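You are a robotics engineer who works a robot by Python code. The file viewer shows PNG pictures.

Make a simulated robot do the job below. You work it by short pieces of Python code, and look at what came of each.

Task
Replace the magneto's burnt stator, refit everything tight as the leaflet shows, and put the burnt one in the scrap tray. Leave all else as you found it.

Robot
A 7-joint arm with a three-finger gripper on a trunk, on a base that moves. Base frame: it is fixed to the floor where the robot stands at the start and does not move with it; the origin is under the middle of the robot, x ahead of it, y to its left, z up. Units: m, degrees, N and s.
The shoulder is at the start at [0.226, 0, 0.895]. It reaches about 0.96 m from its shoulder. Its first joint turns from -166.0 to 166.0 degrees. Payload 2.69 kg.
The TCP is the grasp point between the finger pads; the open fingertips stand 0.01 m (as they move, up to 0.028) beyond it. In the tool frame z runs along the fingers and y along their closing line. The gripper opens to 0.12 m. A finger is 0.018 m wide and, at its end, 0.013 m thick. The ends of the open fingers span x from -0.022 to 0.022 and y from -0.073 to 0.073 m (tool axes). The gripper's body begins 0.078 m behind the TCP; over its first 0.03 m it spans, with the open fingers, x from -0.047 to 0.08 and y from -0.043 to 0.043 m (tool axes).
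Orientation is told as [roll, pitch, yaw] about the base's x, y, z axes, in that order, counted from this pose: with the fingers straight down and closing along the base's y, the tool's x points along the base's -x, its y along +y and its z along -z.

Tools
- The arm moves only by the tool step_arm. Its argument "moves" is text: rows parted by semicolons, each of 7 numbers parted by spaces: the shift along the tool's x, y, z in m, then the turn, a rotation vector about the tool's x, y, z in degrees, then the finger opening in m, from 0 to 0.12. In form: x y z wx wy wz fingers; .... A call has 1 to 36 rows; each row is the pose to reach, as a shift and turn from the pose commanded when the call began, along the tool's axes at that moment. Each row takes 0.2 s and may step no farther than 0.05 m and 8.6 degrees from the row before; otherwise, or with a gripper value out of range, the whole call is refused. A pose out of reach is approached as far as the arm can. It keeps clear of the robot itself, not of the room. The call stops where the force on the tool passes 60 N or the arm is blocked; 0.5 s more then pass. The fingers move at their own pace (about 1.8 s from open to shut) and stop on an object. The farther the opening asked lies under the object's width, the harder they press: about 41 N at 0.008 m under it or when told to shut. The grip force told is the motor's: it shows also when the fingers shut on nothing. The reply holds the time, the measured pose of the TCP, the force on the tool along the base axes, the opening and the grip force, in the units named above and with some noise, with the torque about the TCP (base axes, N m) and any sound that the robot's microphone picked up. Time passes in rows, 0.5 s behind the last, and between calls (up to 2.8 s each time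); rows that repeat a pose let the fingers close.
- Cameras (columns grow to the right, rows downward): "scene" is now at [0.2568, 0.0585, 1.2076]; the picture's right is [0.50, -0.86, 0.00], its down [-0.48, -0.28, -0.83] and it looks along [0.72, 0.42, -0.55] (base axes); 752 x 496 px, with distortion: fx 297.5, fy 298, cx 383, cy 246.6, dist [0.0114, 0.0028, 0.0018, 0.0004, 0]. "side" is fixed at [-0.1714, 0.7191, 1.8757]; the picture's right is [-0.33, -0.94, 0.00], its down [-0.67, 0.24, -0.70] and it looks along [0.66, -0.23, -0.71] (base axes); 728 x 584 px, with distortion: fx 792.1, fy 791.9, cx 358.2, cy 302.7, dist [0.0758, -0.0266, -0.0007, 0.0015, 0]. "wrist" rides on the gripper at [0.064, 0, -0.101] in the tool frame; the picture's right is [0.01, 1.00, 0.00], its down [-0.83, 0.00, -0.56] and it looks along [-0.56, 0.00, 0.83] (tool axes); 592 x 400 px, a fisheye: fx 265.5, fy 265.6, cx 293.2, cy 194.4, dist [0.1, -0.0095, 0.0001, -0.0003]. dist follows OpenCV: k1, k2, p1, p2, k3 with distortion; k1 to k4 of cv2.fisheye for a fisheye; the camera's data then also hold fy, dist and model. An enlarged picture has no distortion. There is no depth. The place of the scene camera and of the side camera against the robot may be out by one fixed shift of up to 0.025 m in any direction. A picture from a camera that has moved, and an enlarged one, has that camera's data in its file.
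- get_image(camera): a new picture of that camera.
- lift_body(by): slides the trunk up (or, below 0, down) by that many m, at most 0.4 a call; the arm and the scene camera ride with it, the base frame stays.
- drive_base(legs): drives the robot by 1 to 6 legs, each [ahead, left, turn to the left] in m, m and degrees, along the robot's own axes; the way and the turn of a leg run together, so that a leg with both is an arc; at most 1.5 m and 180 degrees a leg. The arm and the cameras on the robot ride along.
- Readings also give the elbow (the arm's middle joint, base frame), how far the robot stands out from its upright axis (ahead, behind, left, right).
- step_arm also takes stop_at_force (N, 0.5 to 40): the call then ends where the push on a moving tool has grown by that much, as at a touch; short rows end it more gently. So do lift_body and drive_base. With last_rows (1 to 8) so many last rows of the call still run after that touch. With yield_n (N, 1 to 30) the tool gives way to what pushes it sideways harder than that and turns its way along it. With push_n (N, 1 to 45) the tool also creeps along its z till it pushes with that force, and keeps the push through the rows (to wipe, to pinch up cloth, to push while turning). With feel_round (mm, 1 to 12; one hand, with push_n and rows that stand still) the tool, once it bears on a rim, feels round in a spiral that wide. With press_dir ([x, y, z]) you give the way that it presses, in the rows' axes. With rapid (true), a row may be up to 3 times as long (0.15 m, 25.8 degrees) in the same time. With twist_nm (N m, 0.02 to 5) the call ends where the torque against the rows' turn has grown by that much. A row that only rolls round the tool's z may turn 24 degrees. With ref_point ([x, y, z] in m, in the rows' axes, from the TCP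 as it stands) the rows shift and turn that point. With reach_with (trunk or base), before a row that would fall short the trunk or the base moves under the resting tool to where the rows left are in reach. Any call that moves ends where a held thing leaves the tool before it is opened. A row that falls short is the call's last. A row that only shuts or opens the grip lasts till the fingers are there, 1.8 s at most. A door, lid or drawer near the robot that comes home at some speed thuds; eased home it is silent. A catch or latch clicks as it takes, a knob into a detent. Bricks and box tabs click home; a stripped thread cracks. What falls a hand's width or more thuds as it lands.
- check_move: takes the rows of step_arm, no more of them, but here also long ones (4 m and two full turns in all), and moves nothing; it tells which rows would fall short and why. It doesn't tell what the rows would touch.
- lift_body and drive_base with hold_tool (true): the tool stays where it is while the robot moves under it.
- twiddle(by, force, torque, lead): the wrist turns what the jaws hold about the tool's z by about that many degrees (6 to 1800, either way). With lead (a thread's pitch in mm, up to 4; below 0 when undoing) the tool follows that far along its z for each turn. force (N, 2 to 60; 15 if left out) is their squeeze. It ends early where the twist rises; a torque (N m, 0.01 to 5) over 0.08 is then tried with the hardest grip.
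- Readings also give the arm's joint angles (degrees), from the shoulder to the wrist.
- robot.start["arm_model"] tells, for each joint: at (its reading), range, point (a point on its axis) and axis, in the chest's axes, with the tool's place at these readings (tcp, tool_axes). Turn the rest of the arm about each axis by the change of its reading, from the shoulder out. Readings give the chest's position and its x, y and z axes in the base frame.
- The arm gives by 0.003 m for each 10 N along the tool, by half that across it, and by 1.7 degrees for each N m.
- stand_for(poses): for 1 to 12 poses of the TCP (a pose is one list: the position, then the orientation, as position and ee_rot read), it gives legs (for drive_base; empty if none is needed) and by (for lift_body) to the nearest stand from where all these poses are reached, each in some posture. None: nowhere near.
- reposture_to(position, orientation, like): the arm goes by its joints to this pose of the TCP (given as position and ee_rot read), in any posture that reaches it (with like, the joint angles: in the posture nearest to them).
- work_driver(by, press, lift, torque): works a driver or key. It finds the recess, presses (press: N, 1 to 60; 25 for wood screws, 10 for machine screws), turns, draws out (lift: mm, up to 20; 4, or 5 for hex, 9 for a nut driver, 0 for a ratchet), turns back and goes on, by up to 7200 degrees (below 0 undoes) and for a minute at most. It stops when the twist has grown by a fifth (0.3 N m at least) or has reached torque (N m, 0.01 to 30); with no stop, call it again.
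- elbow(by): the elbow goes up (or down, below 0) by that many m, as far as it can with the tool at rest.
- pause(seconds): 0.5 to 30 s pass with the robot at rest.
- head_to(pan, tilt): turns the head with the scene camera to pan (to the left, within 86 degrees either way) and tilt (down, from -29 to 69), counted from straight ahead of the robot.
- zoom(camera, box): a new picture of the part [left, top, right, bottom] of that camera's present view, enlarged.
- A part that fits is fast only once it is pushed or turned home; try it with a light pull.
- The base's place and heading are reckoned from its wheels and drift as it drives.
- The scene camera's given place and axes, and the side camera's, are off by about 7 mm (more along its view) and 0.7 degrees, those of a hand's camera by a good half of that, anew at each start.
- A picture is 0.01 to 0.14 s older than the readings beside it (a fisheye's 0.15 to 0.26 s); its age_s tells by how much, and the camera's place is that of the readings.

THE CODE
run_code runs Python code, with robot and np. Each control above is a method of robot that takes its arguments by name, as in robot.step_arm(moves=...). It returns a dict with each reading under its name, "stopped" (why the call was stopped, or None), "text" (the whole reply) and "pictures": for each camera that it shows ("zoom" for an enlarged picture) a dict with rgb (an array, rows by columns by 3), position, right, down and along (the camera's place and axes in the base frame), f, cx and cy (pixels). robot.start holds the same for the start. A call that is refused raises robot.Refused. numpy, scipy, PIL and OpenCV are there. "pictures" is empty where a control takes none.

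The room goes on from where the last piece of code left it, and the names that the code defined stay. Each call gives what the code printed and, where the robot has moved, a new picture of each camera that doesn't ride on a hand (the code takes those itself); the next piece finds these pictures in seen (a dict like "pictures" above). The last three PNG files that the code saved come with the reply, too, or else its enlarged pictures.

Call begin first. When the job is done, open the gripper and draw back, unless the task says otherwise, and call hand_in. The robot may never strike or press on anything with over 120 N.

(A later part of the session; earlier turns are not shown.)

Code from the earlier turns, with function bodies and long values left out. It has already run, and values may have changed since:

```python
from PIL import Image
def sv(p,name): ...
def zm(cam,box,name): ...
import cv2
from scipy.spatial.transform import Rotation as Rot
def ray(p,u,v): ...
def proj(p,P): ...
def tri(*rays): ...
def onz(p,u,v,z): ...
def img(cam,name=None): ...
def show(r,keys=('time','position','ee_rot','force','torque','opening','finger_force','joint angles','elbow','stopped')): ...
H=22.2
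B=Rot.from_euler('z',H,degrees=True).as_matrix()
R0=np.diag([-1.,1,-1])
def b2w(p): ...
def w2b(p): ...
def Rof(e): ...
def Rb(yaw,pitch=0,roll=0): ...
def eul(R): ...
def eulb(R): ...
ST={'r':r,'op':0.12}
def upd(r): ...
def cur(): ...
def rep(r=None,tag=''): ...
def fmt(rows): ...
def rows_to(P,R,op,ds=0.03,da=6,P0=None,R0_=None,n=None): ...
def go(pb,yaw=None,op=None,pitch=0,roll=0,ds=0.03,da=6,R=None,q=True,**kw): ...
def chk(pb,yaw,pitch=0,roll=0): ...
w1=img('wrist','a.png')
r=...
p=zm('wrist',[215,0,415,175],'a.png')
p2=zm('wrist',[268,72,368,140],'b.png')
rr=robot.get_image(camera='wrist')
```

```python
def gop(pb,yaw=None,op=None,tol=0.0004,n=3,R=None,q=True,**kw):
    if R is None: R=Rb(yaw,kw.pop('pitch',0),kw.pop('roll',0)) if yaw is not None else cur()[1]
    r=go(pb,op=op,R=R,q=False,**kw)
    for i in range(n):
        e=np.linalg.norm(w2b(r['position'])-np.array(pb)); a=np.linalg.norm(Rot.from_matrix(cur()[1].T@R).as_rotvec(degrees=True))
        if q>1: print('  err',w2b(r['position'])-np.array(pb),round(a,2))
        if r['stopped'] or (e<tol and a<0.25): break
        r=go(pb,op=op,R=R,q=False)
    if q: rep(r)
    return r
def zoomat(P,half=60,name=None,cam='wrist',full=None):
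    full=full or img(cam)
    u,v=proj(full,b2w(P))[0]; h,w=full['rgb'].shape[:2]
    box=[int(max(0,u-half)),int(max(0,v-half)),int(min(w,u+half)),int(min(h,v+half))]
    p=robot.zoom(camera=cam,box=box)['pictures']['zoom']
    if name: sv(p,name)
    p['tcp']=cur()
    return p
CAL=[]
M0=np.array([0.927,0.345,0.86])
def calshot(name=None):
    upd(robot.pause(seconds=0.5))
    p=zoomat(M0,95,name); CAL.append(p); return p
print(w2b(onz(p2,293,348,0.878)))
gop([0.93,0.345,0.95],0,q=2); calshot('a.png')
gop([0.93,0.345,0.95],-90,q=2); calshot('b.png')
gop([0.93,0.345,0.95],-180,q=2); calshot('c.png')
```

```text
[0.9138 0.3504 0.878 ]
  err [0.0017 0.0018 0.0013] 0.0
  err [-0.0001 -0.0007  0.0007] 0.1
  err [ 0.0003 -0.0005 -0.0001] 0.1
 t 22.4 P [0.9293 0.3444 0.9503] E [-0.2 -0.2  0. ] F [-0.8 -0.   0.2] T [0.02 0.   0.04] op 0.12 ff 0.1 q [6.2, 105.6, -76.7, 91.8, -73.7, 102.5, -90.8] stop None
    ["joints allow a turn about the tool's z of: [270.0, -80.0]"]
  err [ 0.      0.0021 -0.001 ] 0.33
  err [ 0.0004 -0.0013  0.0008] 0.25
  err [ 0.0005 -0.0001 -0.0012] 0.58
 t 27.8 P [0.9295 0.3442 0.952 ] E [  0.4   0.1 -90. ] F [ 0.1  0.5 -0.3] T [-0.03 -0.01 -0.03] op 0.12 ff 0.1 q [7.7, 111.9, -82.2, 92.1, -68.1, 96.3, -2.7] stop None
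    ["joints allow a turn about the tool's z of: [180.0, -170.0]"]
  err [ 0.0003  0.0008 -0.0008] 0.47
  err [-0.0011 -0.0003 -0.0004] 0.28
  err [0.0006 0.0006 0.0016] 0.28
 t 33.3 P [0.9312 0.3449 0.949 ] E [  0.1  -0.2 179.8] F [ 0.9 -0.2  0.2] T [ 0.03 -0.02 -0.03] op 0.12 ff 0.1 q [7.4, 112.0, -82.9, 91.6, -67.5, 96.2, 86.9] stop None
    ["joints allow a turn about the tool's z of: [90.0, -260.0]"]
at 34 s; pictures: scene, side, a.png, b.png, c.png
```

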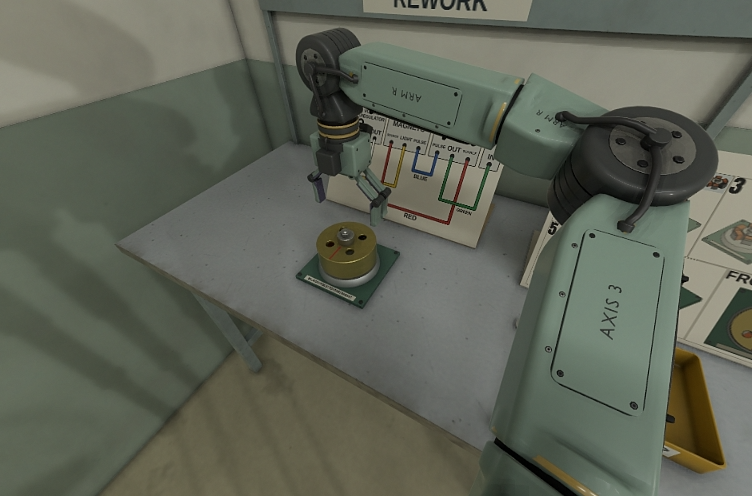

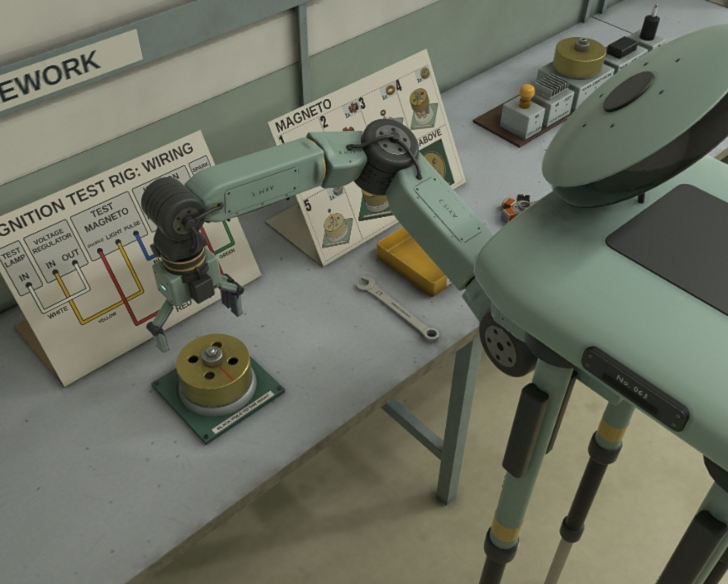

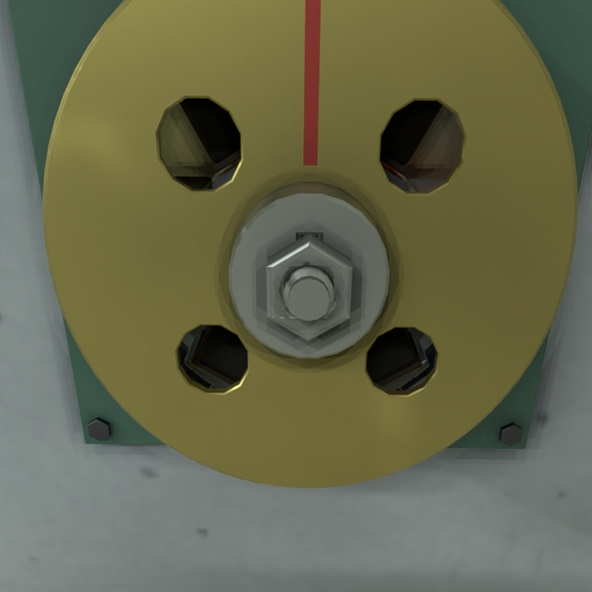

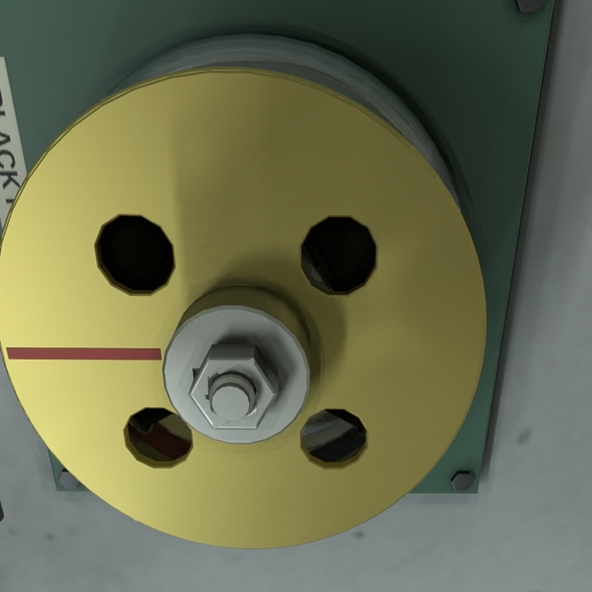

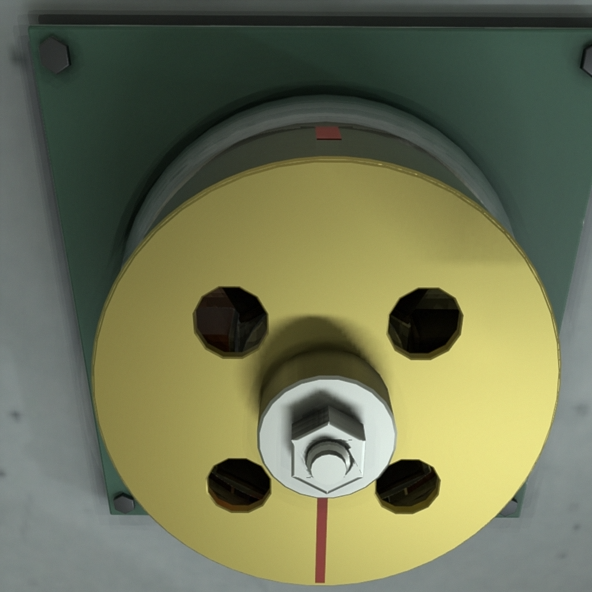

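```python
def pshift(a,b):
    A=cv2.cvtColor(a['rgb'].astype(np.uint8),cv2.COLOR_RGB2GRAY).astype(np.float32);Bb=cv2.cvtColor(b['rgb'].astype(np.uint8),cv2.COLOR_RGB2GRAY).astype(np.float32)
    t=A[370:520,250:410]; m=cv2.matchTemplate(Bb,t,cv2.TM_CCOEFF_NORMED); _,mx,_,(x,y)=cv2.minMaxLoc(m)
    dx=(m[y,x+1]-m[y,x-1])/(2*(2*m[y,x]-m[y,x+1]-m[y,x-1])); dy=(m[y+1,x]-m[y-1,x])/(2*(2*m[y,x]-m[y+1,x]-m[y-1,x]))
    return np.array([x+dx-250,y+dy-370])
full=img('wrist'); u,v=proj(full,b2w(M0))[0]; box=[int(u-95),int(v-95),int(u+95),int(v+95)]
ref=robot.zoom(camera='wrist',box=box)['pictures']['zoom']
X=onz(ref,328,465,0.875); print(w2b(X),ref['f'])
for i,mv in enumerate(['0 0 0 0 0 0 0.12','0 0 0 0 0 0 0.12','0.01 0 0 0 0 0 0.12;0 0 0 0 0 0 0.12','-0.01 0 0 0 0 0 0.12;0 0 0 0 0 0 0.12','0 0.01 0 0 0 0 0.12;0 0 0 0 0 0 0.12','0 -0.01 0 0 0 0 0.12;0 0 0 0 0 0 0.12','0 0 -0.01 0 0 0 0.12;0 0 0 0 0 0 0.12','0 0 0.01 0 0 0 0.12;0 0 0 0 0 0 0.12']):
    r=upd(robot.step_arm(moves=mv)); r2=upd(robot.pause(seconds=0.5))
    z=robot.zoom(camera='wrist',box=box)['pictures']['zoom']
    print(w2b(r['position']),w2b(r2['position']),r2['ee_rot'],'img',pshift(ref,z),'pred',proj(z,X)[0]-proj(ref,X)[0],w2b(z['position']))
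```

```text
[0.8914 0.3366 0.875 ] 728.8
[0.9313 0.3449 0.9491] [0.9313 0.3449 0.9491] [0.1, -0.2, -158.0] img [0.0263 0.0533] pred [-0.145  0.287] [0.9954 0.346  1.0485]
[0.9313 0.3449 0.9491] [0.9313 0.3449 0.9491] [0.1, -0.2, -158.0] img [0.0358 0.0466] pred [-0.145  0.287] [0.9954 0.346  1.0485]
[0.9293 0.3441 0.9488] [0.9293 0.3441 0.9489] [0.1, -0.2, -158.0] img [ 0.2836 -2.6235] pred [-0.1419 -4.5346] [0.9946 0.3462 1.0497]
[0.9305 0.3446 0.9479] [0.9303 0.3445 0.9479] [0.1, -0.2, -158.0] img [-2.5618 -1.2673] pred [-6.0818  0.8741] [0.9962 0.3447 1.0498]
[0.9305 0.3457 0.949 ] [0.9303 0.3456 0.9488] [0.1, -0.2, -158.0] img [ 1.0339 -0.6497] pred [-6.3871 -1.9398] [0.9958 0.3443 1.0501]
[0.9296 0.3442 0.9493] [0.9295 0.3443 0.9492] [0.1, -0.2, -158.0] img [-0.3543 -2.64  ] pred [0.9318 2.1687] [0.9962 0.3463 1.0492]
[0.9314 0.3431 0.9479] [0.9311 0.3435 0.9482] [0.1, -0.2, -158.0] img [-0.5429  1.5601] pred [-2.9117  4.1164] [0.9971 0.3453 1.0489]
[0.9312 0.3435 0.9481] [0.9312 0.3435 0.9483] [0.1, -0.2, -158.0] img [-0.5951  1.567 ] pred [-2.7519  4.1437] [0.9972 0.3453 1.0491]
at 43 s; pictures: scene, side, 080_zoom.png, 083_zoom.png, 086_zoom.png
```

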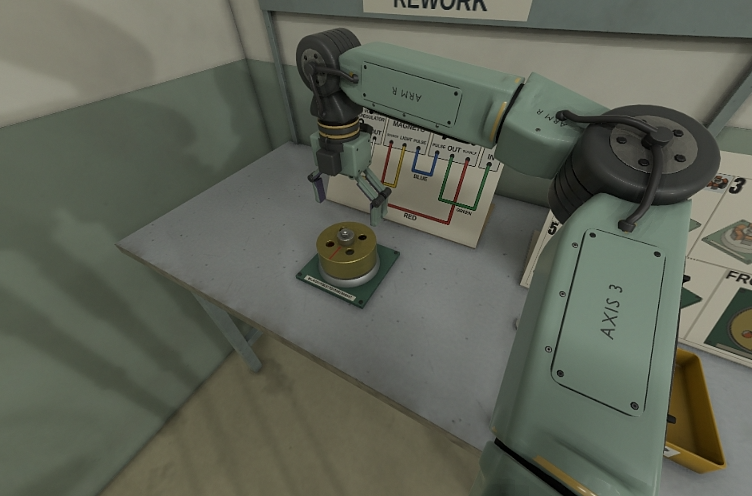

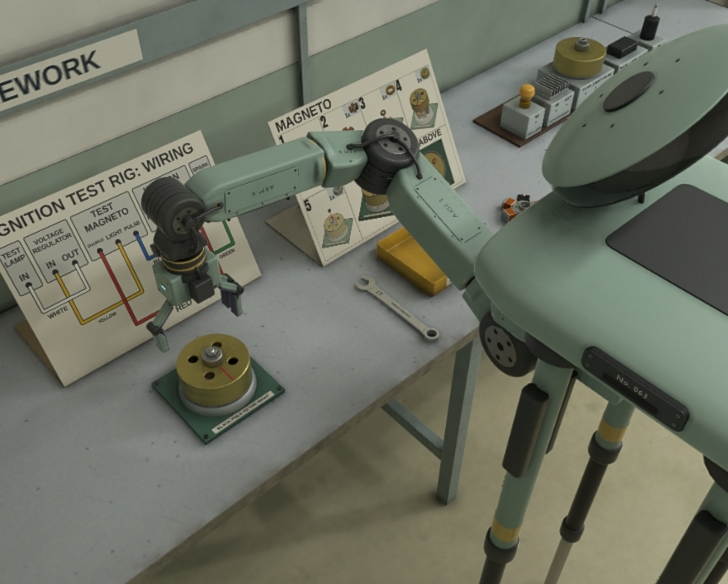

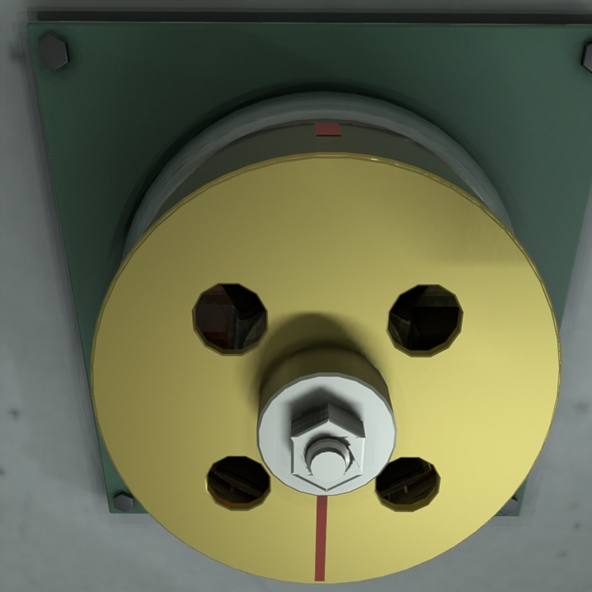

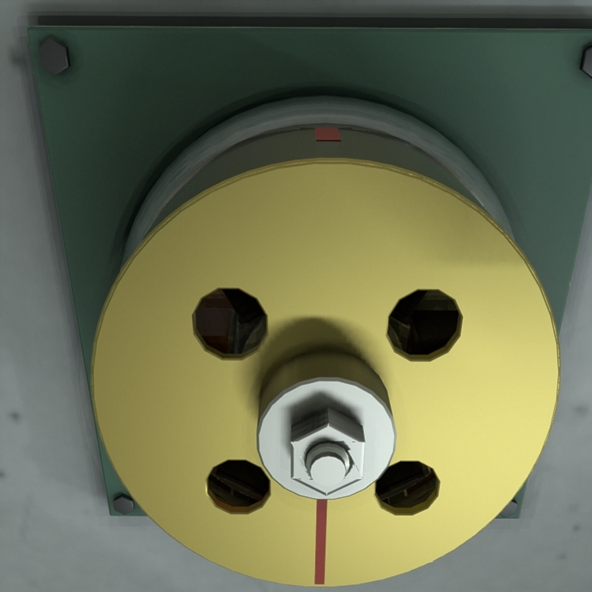

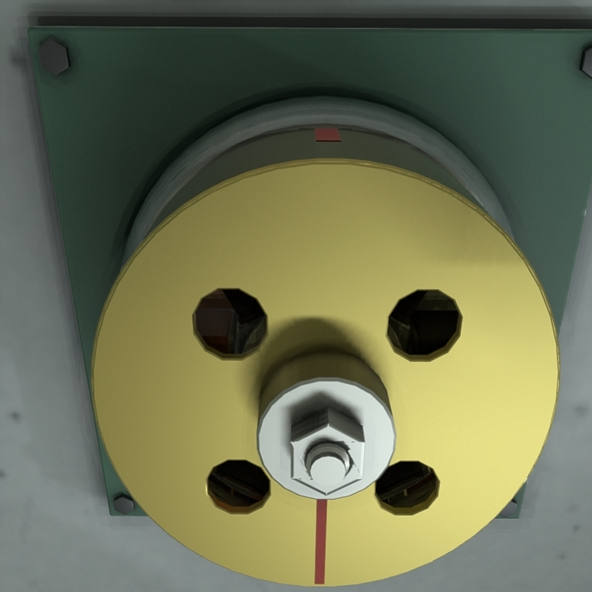

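```python
class Trk:
    # nominal commanded pose chain + fitted correction from the readings
    def __init__(s): s.reset(ST['r'])
    def reset(s,r):
        s.P=np.array(r['position'],float); s.R=Rof(r['ee_rot']); s.cov=np.diag([0.0008**2]*3+[np.radians(0.22)**2]*3); s.last=np.array(r['position'])
    def move(s,row,ref=None):
        d=np.array(row[:3],float); dR=Rot.from_rotvec(row[3:6],degrees=True).as_matrix()
        if ref is not None: ref=np.array(ref,float); d=d+ref-dR@ref
        dw=s.R@d; s.P=s.P+dw; s.R=s.R@dR
        F=np.eye(6); F[:3,3:]=-np.array([[0,-dw[2],dw[1]],[dw[2],0,-dw[0]],[-dw[1],dw[0],0]])
        L=np.linalg.norm(dw); A=np.linalg.norm(row[3:6])
        s.cov=F@s.cov@F.T+np.diag([(0.0001+0.001*L)**2]*3+[np.radians(0.02+0.0003*A)**2]*3)
    def obs(s,r):
        if np.linalg.norm(np.array(r['position'])-s.last)<0.0003: return
        s.last=np.array(r['position'])
        e=np.r_[np.array(r['position'])-s.P,Rot.from_matrix(Rof(r['ee_rot'])@s.R.T).as_rotvec()]
        if np.linalg.norm(e[:3])>0.005 or np.linalg.norm(e[3:])>np.radians(1.5):
            print('  tracker jump',w2b(e[:3]),np.degrees(w2b(e[3:]))); s.reset(r); return
        N=np.diag([0.0008**2]*3+[np.radians(0.22)**2]*3)
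        K=s.cov@np.linalg.inv(s.cov+N); x=K@e; s.cov=(np.eye(6)-K)@s.cov
        s.P=s.P+x[:3]; s.R=Rot.from_rotvec(x[3:]).as_matrix()@s.R
TK=Trk()
def cur(): return TK.P.copy(),TK.R.copy()
def step(rows,free=True,**kw):
    r=upd(robot.step_arm(moves=fmt(rows),**kw)); ST['op']=rows[-1][6]
    if r['stopped'] or 'push_n' in kw or 'yield_n' in kw: TK.reset(r)
    else:
        TK.move(rows[-1],kw.get('ref_point'))
        if free and np.linalg.norm(np.array(r['force'])-[0,0,-ST.get('w',0)])<2.5: TK.obs(r)
    return r
def go(pb,yaw=None,op=None,pitch=0,roll=0,ds=0.03,da=6,R=None,q=True,**kw):
    if op is None: op=ST['op']
    if R is None: R=Rb(yaw,pitch,roll) if yaw is not None else cur()[1]
    P=b2w(pb)
    while True:
        rows=rows_to(P,R,op,ds,da)
        r=step(rows[:36],**kw)
        if len(rows)<=36 or r['stopped']: break
    if q: rep(r)
    return r
def rep(r=None,tag=''):
    r=r or ST['r']
    R=Rof(r['ee_rot'])
    print(tag,'t',r['time'],'P',w2b(r['position']),'C',w2b(TK.P),'E',np.round(eulb(R),1),'F',np.round(w2b(r['force']),1),'T',np.round(w2b(r['torque']),2),'op',r['opening'],'ff',r['finger_force'],'q',np.round(r['joint angles']).astype(int),'stop',r['stopped'])
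    ex=[l for l in r['text'].split('\n') if l.split(':')[0] not in ('time','position','ee_rot','force','torque','opening','finger_force','joint angles','elbow','trunk travel left (down, up)','robot x, y, heading','stands out','chest position','chest axes','head pan, tilt',"joints allow a turn about the tool's z of")]
    if ex: print('   ',ex)
CAL=[]
M0=np.array([0.903,0.3435,0.845])
def calshot(name=None):
    upd(robot.pause(seconds=0.5))
    p=zoomat(M0,105,name); p['meas']=(np.array(ST['r']['position']),Rof(ST['r']['ee_rot'])); CAL.append(p); return p
def tile(ps,name,cols=3,size=400):
    rows=(len(ps)+cols-1)//cols
    T=Image.new('RGB',(cols*size,rows*size))
    for i,p in enumerate(ps):
        im=Image.fromarray(np.asarray(p['rgb'] if isinstance(p,dict) else p).astype(np.uint8)); im.thumbnail((size,size)); T.paste(im,((i%cols)*size,(i//cols)*size))
    T.save(name)
c=np.array([0.903,0.3435])
for (dx,dy,z,yaw,pit,rol) in [(0,0,0.93,-180,0,0),(0,0,0.93,-250,0,0),(0.0,0.02,1.0,-250,0,0),(0.02,0,1.0,-180,0,0),(0,0,0.93,-135,0,0),(0,0,0.93,-90,0,0),(0.03,-0.02,0.99,-90,0,0),(0,0,0.93,-45,0,0),(0,0,0.93,0,0,0),(-0.03,0.03,0.99,0,0,0),(0,0,0.93,65,0,0),(0,0,0.93,0,0,0),(-0.04,0,0.93,0,-22,0),(0,0.03,0.93,0,0,-18),(0,-0.03,0.93,0,0,18),(0.01,0,0.95,0,12,0)]:
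    r=go([c[0]+dx,c[1]+dy,z],yaw,pitch=pit,roll=rol); calshot()
    if r['stopped']: break
go([c[0],c[1],0.95],0)
tile(CAL,'a.png',4,300)
```

```text
t 44.1 P [0.9027 0.3436 0.9306] C [0.9029 0.3436 0.9303] E [ -0.1  -0.2 179.8] F [-1.1 -0.4  0.4] T [ 0.01 -0.02  0.01] op 0.12 ff 0.1 q [  9 111 -83  98 -68  94  92] stop None
 t 47.3 P [0.9026 0.3436 0.9307] C [0.903  0.3435 0.93  ] E [ -0.2   0.1 110.2] F [-0.8 -0.6  0.1] T [ 0.01 -0.01  0.01] op 0.12 ff 0.0 q [  9 113 -84  98 -66  92 161] stop None
 t 48.8 P [0.9021 0.3634 0.9992] C [0.9026 0.3635 0.9997] E [ -0.1   0.1 110.3] F [ 0.5 -0.   0. ] T [ 0.03 -0.01 -0.01] op 0.12 ff 0.1 q [  4 117 -81  89 -62  99 159] stop None
 t 52.1 P [0.9225 0.3444 1.0019] C [0.9229 0.3438 1.0005] E [   0.1   -0.1 -179.7] F [-0.  -0.5  0. ] T [ 0.01 -0.01 -0.01] op 0.12 ff 0.1 q [  5 110 -74  88 -70 106  88] stop None
 t 54.5 P [0.9032 0.3455 0.9289] C [0.903  0.344  0.9297] E [   0.    -0.2 -135.2] F [-1.2 -0.5 -0.5] T [-0.04  0.02  0.02] op 0.12 ff 0.1 q [  7 103 -76  98 -75 102  49] stop None
 t 57.0 P [0.9025 0.3439 0.9302] C [0.9029 0.3436 0.93  ] E [  0.1  -0.1 -90. ] F [-0.2  0.4 -0.7] T [-0.02 -0.03 -0.01] op 0.12 ff 0.0 q [  7 105 -78  98 -73 100   4] stop None
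 t 58.6 P [0.9331 0.3241 0.9906] C [0.933  0.3236 0.9901] E [ -0.1   0.  -90.2] F [ 0.3 -0.3 -0.6] T [-0.03 -0.02  0.01] op 0.12 ff 0.0 q [  9 109 -74  91 -70 105  -3] stop None
 t 61.1 P [0.9024 0.344  0.9306] C [0.9029 0.3436 0.9301] E [  0.1   0.2 -45.3] F [ 0.3 -0.   0. ] T [ 0.01 -0.05  0.01] op 0.12 ff 0.1 q [  7 104 -77  98 -74 100 -41] stop None
 t 63.5 P [0.9037 0.3435 0.9295] C [0.9031 0.3435 0.9299] E [0.1 0.2 0. ] F [-0.3 -0.6  0.6] T [-0.04  0.04  0.04] op 0.12 ff 0.1 q [  7 103 -76  98 -74 101 -86] stop None
 t 65.0 P [0.8712 0.3753 0.9919] C [0.8727 0.3738 0.9904] E [ 0.1  0.2 -0.1] F [0.1 0.6 0.7] T [-0.03 -0.02 -0.01] op 0.12 ff 0.1 q [  1 109 -73  92 -69 105 -83] stop None
 t 68.0 P [0.9035 0.3431 0.9285] C [0.9031 0.3434 0.9297] E [ 0.2 -0.2 65.3] F [-0.1  0.3 -0.5] T [-0.01  0.06 -0.01] op 0.12 ff 0.0 q [   7  103  -76   98  -75  101 -151] stop None
 t 71.1 P [0.9035 0.3426 0.9304] C [0.9031 0.3434 0.9301] E [0.3 0.  0.1] F [ 0.1 -0.2  0.7] T [ 0.05  0.01 -0.02] op 0.12 ff 0.1 q [  8 109 -81  98 -70  96 -88] stop None
 t 72.9 P [0.8628 0.3429 0.9288] C [0.863  0.3434 0.9298] E [  0.1 -22.3   0. ] F [-0.6 -0.2 -0.3] T [-0.02 -0.01  0.02] op 0.12 ff 0.0 q [  7 112 -79 116 -86  98 -70] stop None
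 t 74.9 P [0.9017 0.3727 0.9301] C [0.9028 0.3734 0.93  ] E [-18.    0.3   0.2] F [ 0.2  0.2 -0.4] T [ 0.01 -0.03 -0.01] op 0.12 ff 0.0 q [ -9 110 -90  81 -69 112 -90] stop None
 t 77.8 P [0.9033 0.3129 0.929 ] C [0.903  0.3134 0.9298] E [18.1 -0.1 -0.2] F [ 1.   0.3 -0.3] T [ 0.02  0.   -0.02] op 0.12 ff 0.0 q [ 23 100 -72 112 -75  85 -88] stop None
 t 79.6 P [0.9123 0.3434 0.9497] C [0.9129 0.3435 0.95  ] E [-0.3 11.9  0.1] F [-0.6 -0.1 -0.6] T [-0.01  0.02 -0.03] op 0.12 ff 0.0 q [  6 105 -78  87 -63 103 -93] stop None
 t 80.9 P [0.9027 0.3447 0.9493] C [0.9029 0.3437 0.9499] E [ 0.1 -0.2  0.1] F [-0.3 -0.4  1. ] T [-0.01  0.04  0.01] op 0.12 ff 0.1 q [  8 109 -78  96 -70  99 -88] stop None
at 81 s; pictures: scene, side, a.png
```

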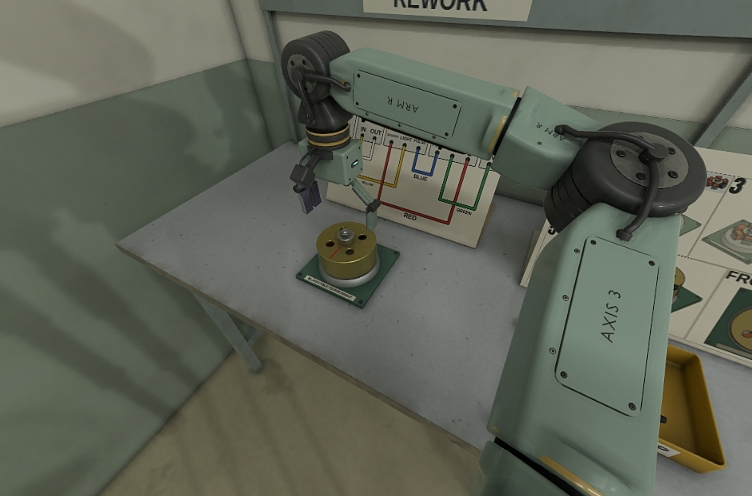

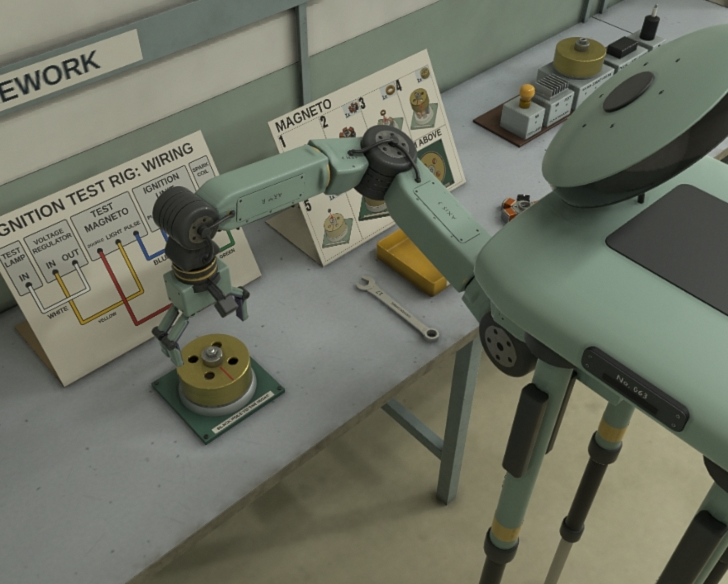

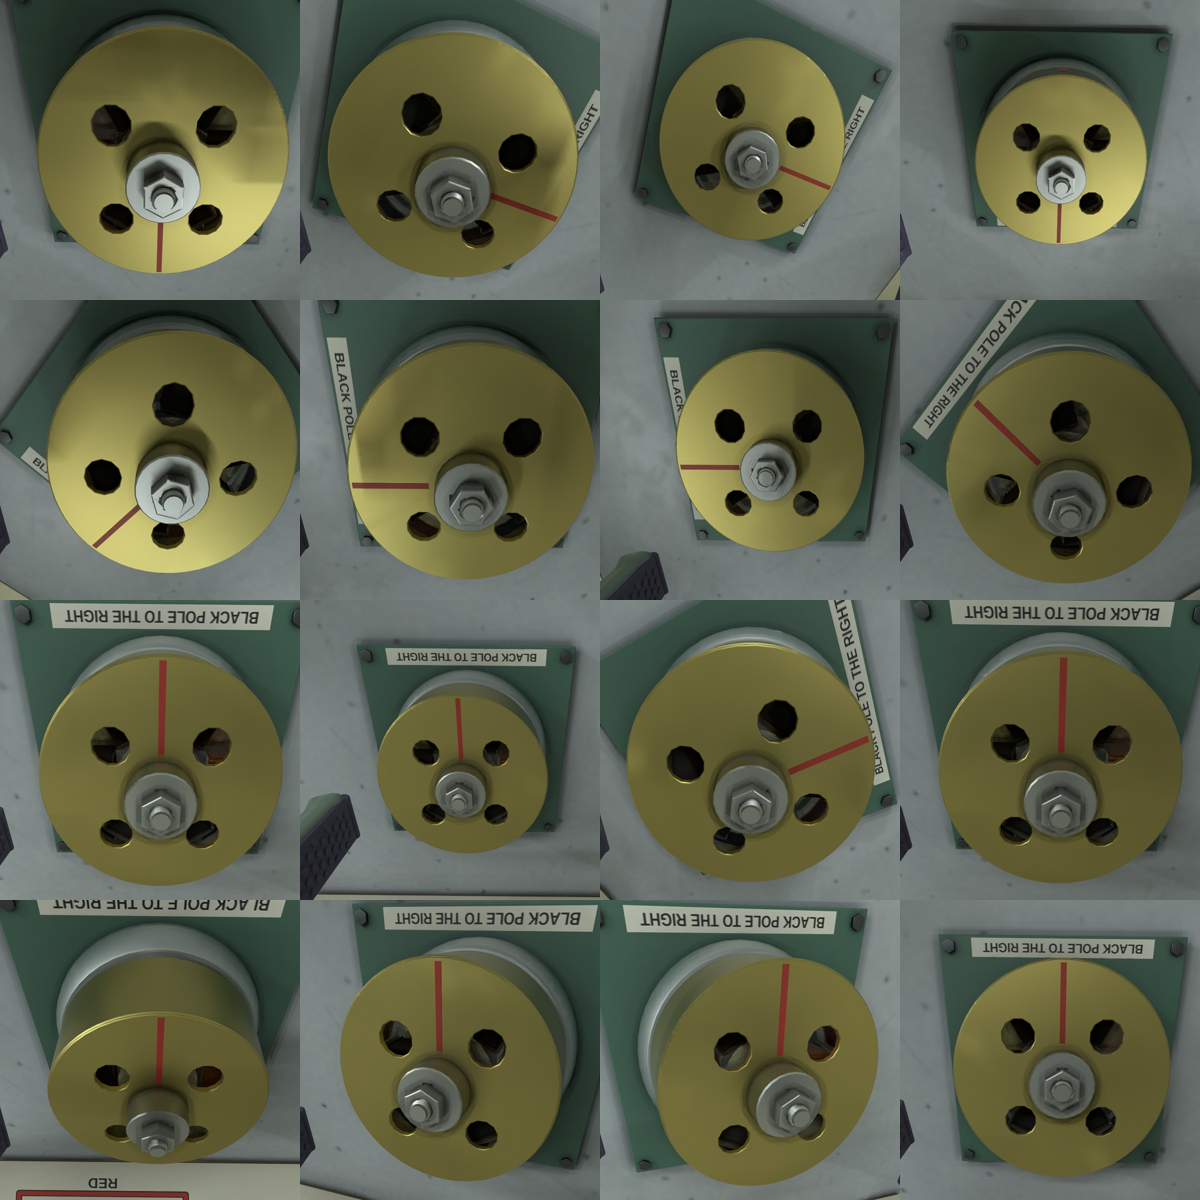

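```python
from scipy.optimize import least_squares
from scipy import ndimage as ndi
picks=[((162,203),(159.5,271)),((452,205),(557,218)),((752,163),(830,187)),((1061,187),(1059,242)),((171,504),(95,546)),((470,515),(352,485.5)),((766,477),(680,467)),((1070,519),(976,403)),((160,818),(163,660)),((459,802),(457.5,699)),((749,813),(868,739)),((1060,817),(1063.5,658)),((157,1148),(160.5,1018)),((419,1112),(437.5,961)),((801,1116),(786,964)),((1061,1091),(1063.5,962))]
print([p['rgb'].shape[:2] for p in CAL])
# nominal mount from reported cameras
ms=[];Rs=[]
for p in CAL:
    P,R=p['tcp']; ms.append(R.T@(p['position']-P)); Rs.append(Rot.from_matrix(R.T@np.stack([p['right'],p['down'],p['along']],1)))
m0=np.mean(ms,0); Rm0=Rot.concatenate(Rs).mean().as_matrix(); print(m0,np.std(ms,0)); print(Rm0)
HE={'t':m0.copy(),'R':Rm0.copy()}
def fix(p,he=None,tcp=None):
    he=he or HE; P,R=tcp or p['tcp']; q=dict(p); C=R@he['R']
    q['position']=P+R@he['t']; q['right'],q['down'],q['along']=C[:,0],C[:,1],C[:,2]; return q
OBS=[]
for i,(p,pk) in enumerate(zip(CAL,picks)):
    s=max(p['rgb'].shape[:2])/300
    for j,(u,v) in enumerate(pk): OBS.append((i,j,((u-(i%4)*300+0.5)*s-0.5,(v-(i//4)*300+0.5)*s-0.5)))
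def solve(OBS,X0,sig=1.5):
    n=len(CAL); m=len(X0)
    def unpack(x):
        he={'t':m0+x[:3],'R':Rm0@Rot.from_rotvec(x[3:6]).as_matrix()}
        X=x[6:6+3*m].reshape(m,3); D=x[6+3*m:].reshape(n,6); return he,X,D
    def f(x):
        he,X,D=unpack(x)
        cams=[fix(p,he,(p['tcp'][0]+d[:3],Rot.from_rotvec(d[3:]).as_matrix()@p['tcp'][1])) for p,d in zip(CAL,D)]
        res=[(proj(cams[i],b2w(X[j]))[0]-uv)/sig for i,j,uv in OBS]
        return np.r_[np.concatenate(res),(D[:,:3]/0.0005).ravel(),(D[:,3:]/np.radians(0.12)).ravel(),x[:3]/0.005,x[3:6]/np.radians(0.6)]
    x0=np.r_[np.zeros(6),np.ravel(X0),np.zeros(6*n)]
    s=least_squares(f,x0,x_scale=0.001,loss='soft_l1',f_scale=2)
    he,X,D=unpack(s.x); cov=np.linalg.inv(s.jac.T@s.jac)
    print('dt',s.x[:3],'+-',np.sqrt(np.diag(cov))[:3],'dr',np.degrees(s.x[3:6]),'+-',np.degrees(np.sqrt(np.diag(cov))[3:6])); print(X); print('rms px',np.sqrt(np.mean((s.fun[:2*len(OBS)]*sig)**2)),'pose rms',D[:,:3].std(0),np.degrees(D[:,3:].std(0)))
    return he,X,D
HE,X,D=solve(OBS,[[0.903,0.3435,0.875],[0.85,0.3435,0.84]])
```

```text
[(592, 592), (592, 592), (592, 592), (592, 592), (592, 592), (592, 592), (592, 592), (592, 592), (592, 592), (592, 592), (592, 592), (592, 592), (592, 592), (592, 592), (592, 592), (592, 592)]
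[ 0.0643 -0.0004 -0.1009] [0.0009 0.0007 0.0006]
[[ 0.0047 -0.8308 -0.5565]
 [ 1.      0.0036  0.003 ]
 [-0.0005 -0.5565  0.8308]]
dt [-0.001  -0.0022  0.0047] +- [0.0011 0.0008 0.0022] dr [-0.7723 -1.0846  0.0139] +- [0.2494 0.3059 0.3639]
[[0.9072 0.3419 0.9039]
 [0.8503 0.3427 0.8776]]
rms px 1.1380648914344926 pose rms [0.0004 0.0004 0.0002] [0.0172 0.0212 0.0212]
at 81 s; pictures: none, as the robot has not moved
```

```python
def rect(p,c,z,half,res=0.0002):
    n=int(round(2*half/res)); a=(np.arange(n)-(n-1)/2)*res
    # image up = +u (into the bench), image left = +v
    U=c[0]-a[:,None]+0*a[None,:]; V=c[1]-a[None,:]+0*a[:,None]
    P=np.stack([U,V,0*U+z],-1).reshape(-1,3)@B.T
    uv=proj(p,P).reshape(n,n,2).astype(np.float32)
    im=cv2.remap(np.asarray(p['rgb']).astype(np.uint8),uv[...,0],uv[...,1],cv2.INTER_CUBIC)
    return im,U,V
def r2b(c,half,res,x,y):
    n=int(round(2*half/res)); return np.array([c[0]-(y-(n-1)/2)*res,c[1]-(x-(n-1)/2)*res])
cS=X[0][:2]; zT=X[1][2]
OB2=[o for o in OBS if o[1]==0]
hol=[np.array([a,b])*0.0215 for a,b in [(1,1),(1,-1),(-1,1),(-1,-1)]]
ims=[]
for i,p in enumerate(CAL):
    q=fix(p); im,U,V=rect(q,cS,zT,0.066); ims.append(im)
    f=im.astype(float); red=(f[...,0]-f[...,1])/(f[...,0]+f[...,1]+1)
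    m=(red>0.2)&(np.abs(V-cS[1])<0.006)&(U<cS[0]-0.012)&(U>cS[0]-0.06)
    l,n=ndi.label(m); k=np.argmax(ndi.sum(m,l,range(1,n+1)))+1; m=l==k
    uu=U[m];vv=V[m]; pf=np.polyfit(uu,vv,1); w=m.sum(1); rows=np.where(w>0.5*np.median(w[w>0]))[0]
    u1,u0=U[rows[0],0]+0.0001,U[rows[-1],0]-0.0001
    OB2.append((i,1,proj(q,b2w([u0,np.polyval(pf,u0),zT]))[0]))
    if i in(1,2,5,6,7,8,9,10,11,12,13,14,15): OB2.append((i,2,proj(q,b2w([u1,np.polyval(pf,u1),zT]))[0]))
    # holes
    hsv=cv2.cvtColor(im,cv2.COLOR_RGB2HSV); dark=(f[...,1]<62)
    dark=ndi.binary_fill_holes(ndi.binary_closing(dark,iterations=3))
    l,n=ndi.label(dark); out=[]
    for k in range(1,n+1):
        mm=l==k; A=mm.sum()*0.04
        cc=np.array([U[mm].mean(),V[mm].mean()])
        for j,h in enumerate(hol):
            if np.linalg.norm(cc-cS-h)<0.005 and A>60: out.append((j,int(A),np.round((cc-cS)*1000,1)))
    print(i,round(u0,4),round(u1,4),np.round(np.degrees(pf[0]),2),round(np.polyval(pf,u0),4),out)
tile(ims,'a.png',4,300)
HE,X2,D=solve(OB2,[X[0],X[1],X[1]+[0.035,0,0]],sig=1.0)
```

```text
0 0.8506 0.8828 -0.7 0.3425 [(0, 237, array([24.2, 22.4])), (1, 233, array([ 23.6, -23.5])), (2, 235, array([-21.9,  23.1])), (3, 232, array([-22.4, -22.9]))]
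1 0.851 0.8882 -0.99 0.3424 [(0, 237, array([24.3, 21.8])), (1, 234, array([ 23.5, -24.2])), (2, 231, array([-21.6,  22.6])), (3, 235, array([-22.3, -23.4]))]
2 0.851 0.8884 -0.95 0.3438 [(0, 407, array([20.5, 17. ])), (1, 233, array([ 23.6, -22.7])), (2, 234, array([-21.7,  24.1])), (3, 235, array([-22.4, -22. ]))]
3 0.8496 0.8832 -0.97 0.3439 [(0, 240, array([23.5, 23.7])), (1, 234, array([ 22.8, -22.5])), (2, 238, array([-22.9,  24.5])), (3, 233, array([-23.5, -21.8]))]
4 0.8494 0.8846 -0.44 0.342 [(0, 237, array([23. , 22.5])), (1, 231, array([ 22.4, -23.4])), (2, 240, array([-23.1,  23. ])), (3, 222, array([-23.8, -23.3]))]
5 0.8506 0.8878 -0.34 0.3429 [(0, 236, array([23.5, 23.5])), (1, 230, array([ 22.9, -22.4])), (2, 239, array([-22.3,  24. ])), (3, 218, array([-23.2, -22.2]))]
6 0.8498 0.887 -0.52 0.3425 [(0, 239, array([23.2, 23. ])), (1, 235, array([ 22.6, -23.2])), (2, 241, array([-22.9,  23.4])), (3, 236, array([-23.5, -22.8]))]
7 0.8502 0.8878 -0.79 0.3425 [(0, 239, array([23.3, 22.6])), (1, 226, array([ 23.1, -24.1])), (2, 243, array([-22.7,  23.3])), (3, 237, array([-23.3, -23. ]))]
8 0.8502 0.8878 -0.81 0.3424 [(0, 238, array([23.1, 22.1])), (1, 218, array([ 22.4, -23.7])), (2, 230, array([-22.8,  22.8])), (3, 220, array([-23.7, -23.3]))]
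9 0.8502 0.8878 -0.87 0.3424 [(0, 238, array([23.4, 22.4])), (1, 231, array([ 23. , -23.9])), (2, 235, array([-22.9,  23. ])), (3, 228, array([-23.6, -23.1]))]
10 0.8498 0.8874 -0.72 0.3427 [(0, 227, array([23.6, 22.7])), (1, 235, array([ 22.6, -23.7])), (2, 231, array([-22.8,  23.1])), (3, 219, array([-24.1, -23.2]))]
11 0.85 0.8874 -0.97 0.3431 [(1, 237, array([ 22.1, -23.2])), (2, 235, array([-23.1,  23.4])), (3, 230, array([-23.9, -22.7]))]
12 0.8496 0.8876 -1.05 0.3429 [(1, 172, array([ 21.3, -25.1])), (2, 209, array([-24.3,  22.9])), (3, 199, array([-25.3, -22.9]))]
13 0.8506 0.888 -1.0 0.3436 [(0, 236, array([23.4, 23.4])), (1, 165, array([ 23.9, -23.5])), (2, 234, array([-22.7,  24.1])), (3, 209, array([-23.4, -21.5]))]
14 0.8496 0.8872 -0.73 0.3433 [(0, 151, array([24.2, 24. ])), (1, 207, array([ 21.6, -23.3])), (2, 212, array([-23.7,  23.1])), (3, 220, array([-24.1, -22.7]))]
15 0.8502 0.8876 -0.74 0.3422 [(1, 236, array([ 22.9, -24. ])), (2, 236, array([-22.7,  22.7])), (3, 236, array([-23.3, -23.4]))]
dt [-0.0011 -0.0025  0.0044] +- [0.0009 0.0007 0.002 ] dr [-0.6889 -0.9489  0.019 ] +- [0.2022 0.2617 0.3346]
[[0.9072 0.342  0.904 ]
 [0.8501 0.3428 0.8775]
 [0.8876 0.3423 0.8779]]
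rms px 1.0093228285989984 pose rms [0.0004 0.0004 0.0003] [0.0271 0.0284 0.0316]
at 81 s; pictures: a.png
```

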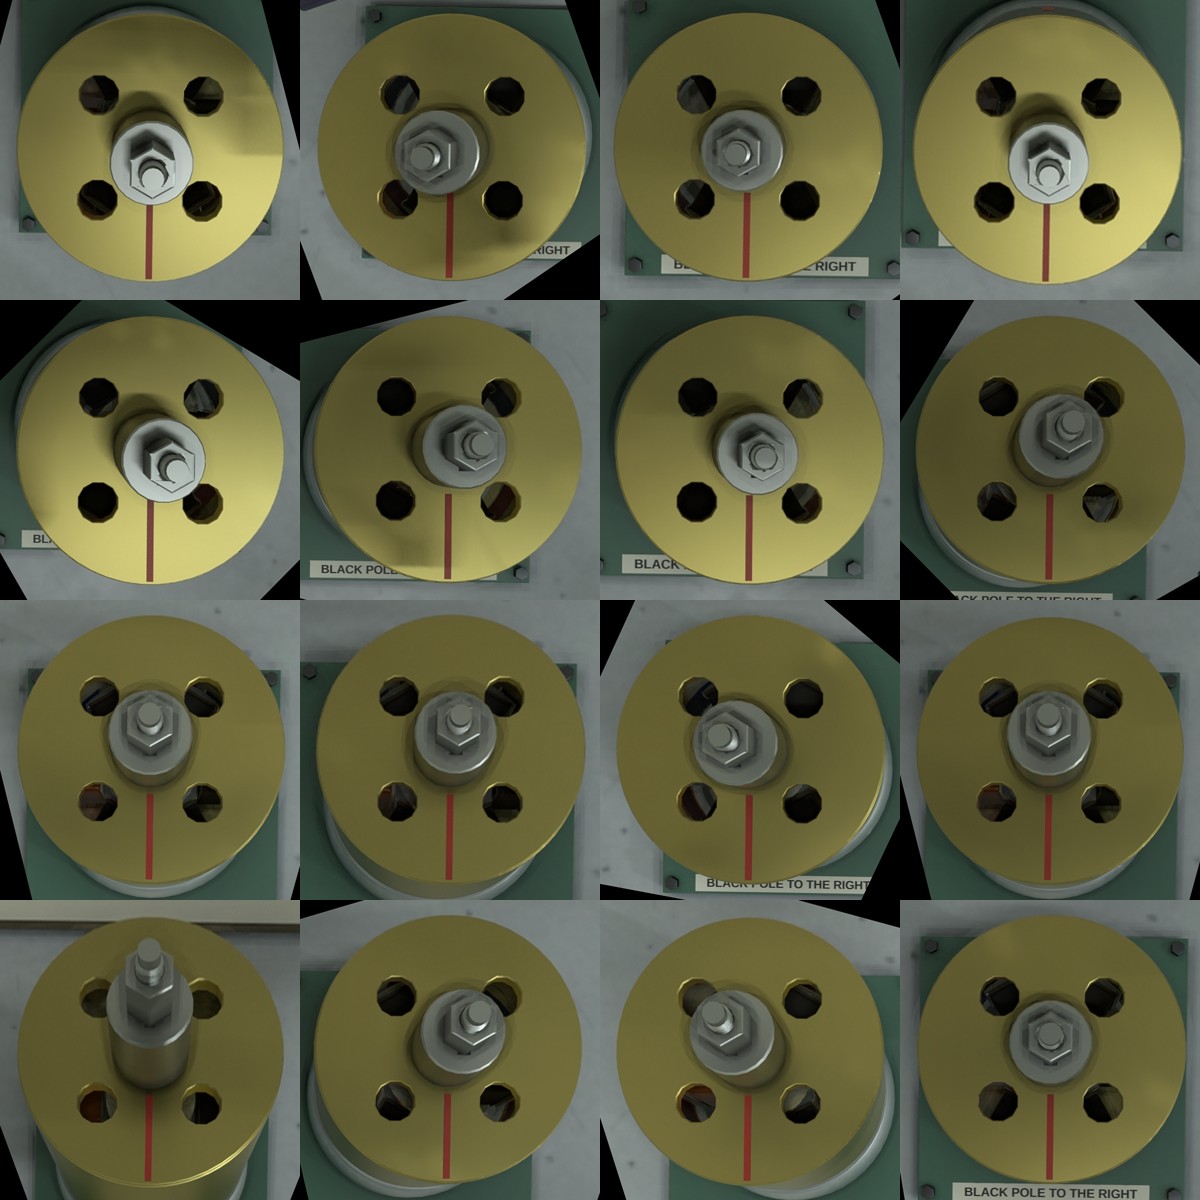

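```python
SH=np.array([0.9072,0.3419]); MY=-0.8
def circ(c,z,r,n=72,a0=0):
    a=np.radians(a0)+np.arange(n+1)*2*np.pi/n
    return np.stack([c[0]+r*np.cos(a),c[1]+r*np.sin(a),0*a+z],1)
def overlay(q,curves,center=None,half=None,size=600,col=None):
    im=np.asarray(q['rgb']).astype(np.uint8)
    if center is not None:
        u,v=proj(q,b2w(center))[0]; s=size/(2*half)
        M=np.array([[s,0,size/2-s*u],[0,s,size/2-s*v]])
        im=cv2.warpAffine(im,M,(size,size),flags=cv2.INTER_CUBIC)
    else: M=np.array([[1.,0,0],[0,1,0]]); im=im.copy()
    cols=[(255,0,0),(0,255,0),(0,120,255),(255,0,255),(0,255,255),(255,255,0)]
    for k,cv in enumerate(curves):
        uv=proj(q,np.array(cv)@B.T); uv=uv@M[:,:2].T+M[:,2]
        cv2.polylines(im,[np.round(uv*16).astype(np.int32)],False,cols[k%6],1,cv2.LINE_AA,4)
    return im
def fixD(i):
    p=CAL[i];d=D[i]; return fix(p,HE,(p['tcp'][0]+d[:3],Rot.from_rotvec(d[3:]).as_matrix()@p['tcp'][1]))
cv_=[circ(SH,0.8777,0.017),circ(SH,0.891,0.017),circ(SH,0.891,0.0098,6,MY),circ(SH,0.899,0.0098,6,MY),circ(SH,0.904,0.004)]
tile([overlay(fixD(i),cv_,[*SH,0.89],110) for i in (12,13,14,0)],'a.png',2,600)
```

```text
at 81 s; pictures: a.png
```

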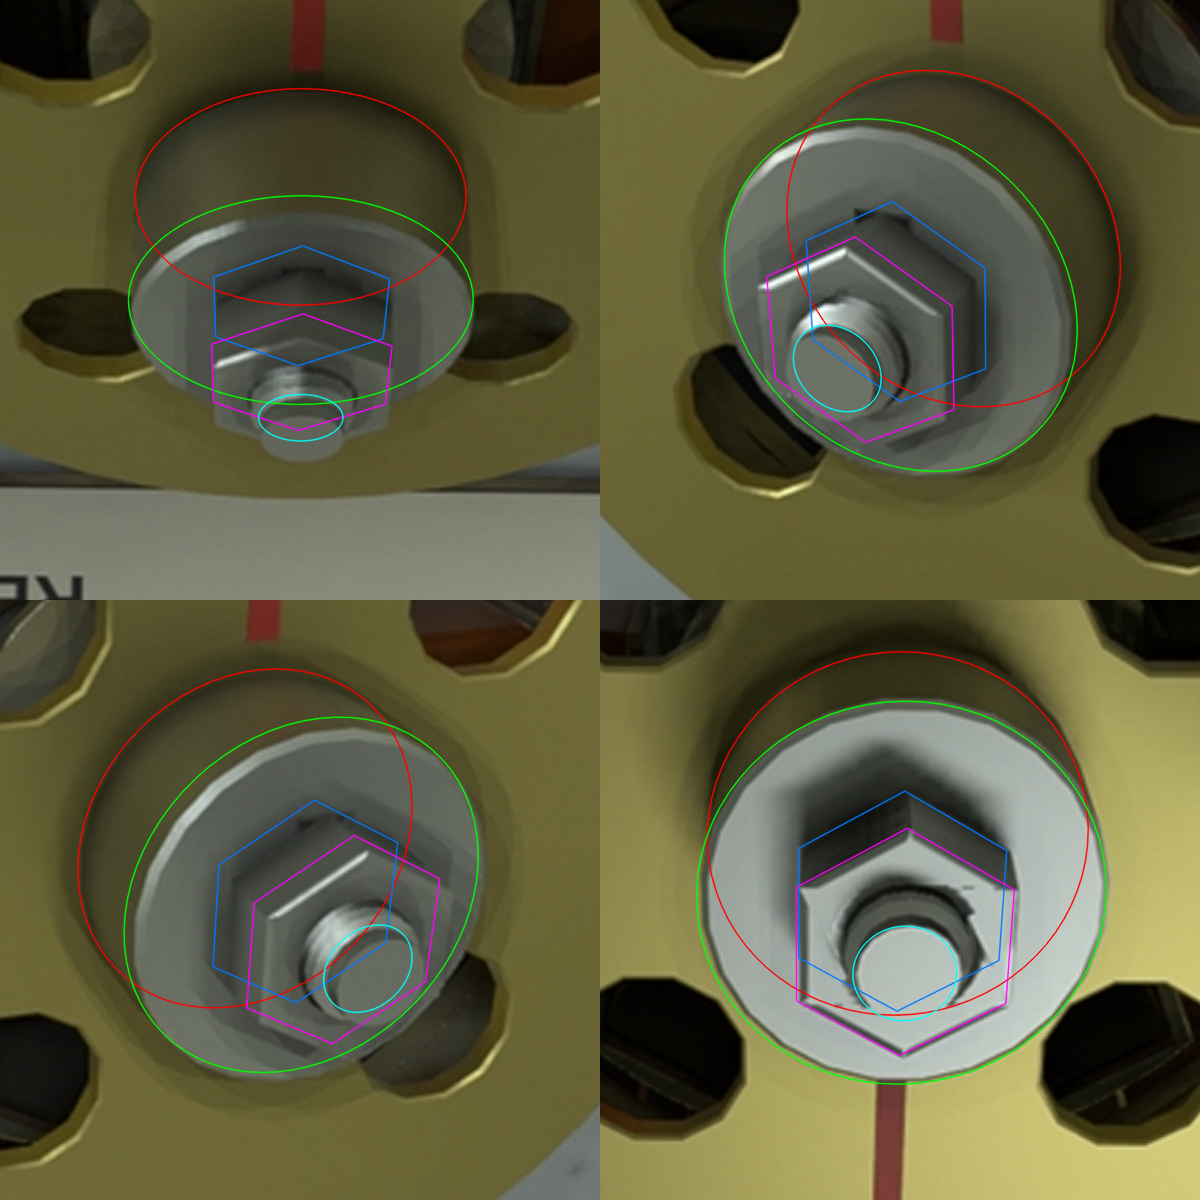

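```python
def shot(name=None,box=None):
    upd(robot.pause(seconds=0.5))
    p=img('wrist') if box is None else robot.zoom(camera='wrist',box=box)['pictures']['zoom']
    p['tcp']=cur(); p=fix(p)
    if name: sv(p,name)
    return p
def zshot(P,half=60,name=None,wait=True):
    if wait: upd(robot.pause(seconds=0.5))
    full=dict(w1); full['tcp']=cur(); full=fix(full)
    p=fix(zoomat(P,half,name,full=full)); return p
go([0.90,0.20,0.98],0)
go([0.89,-0.04,0.95],0)
s1=shot('a.png')
go([0.89,-0.04,0.95],-90)
s2=shot('b.png')
```

```text
t 82.3 P [0.8994 0.1991 0.9809] C [0.8999 0.1998 0.9802] E [ 0.2 -0.1  0.1] F [-0.3 -0.1  0.3] T [0.   0.01 0.02] op 0.12 ff 0.1 q [ 31 108 -67 112 -64 103 -93] stop None
 t 84.5 P [ 0.8907 -0.0386  0.9496] C [ 0.8904 -0.0396  0.9498] E [ 0.2 -0.1  0.2] F [ 0.6 -0.   0.9] T [ 0.04  0.   -0.01] op 0.12 ff 0.1 q [  73  105  -65  125  -63  100 -122] stop None
 t 88.4 P [ 0.8909 -0.0392  0.9497] C [ 0.8902 -0.0398  0.9499] E [  0.1  -0.1 -90.1] F [-0.3  0.  -1. ] T [-0.02 -0.01 -0.01] op 0.12 ff 0.1 q [ 76 113 -68 125 -59  93 -36] stop None
at 89 s; pictures: scene, side, a.png, b.png
```

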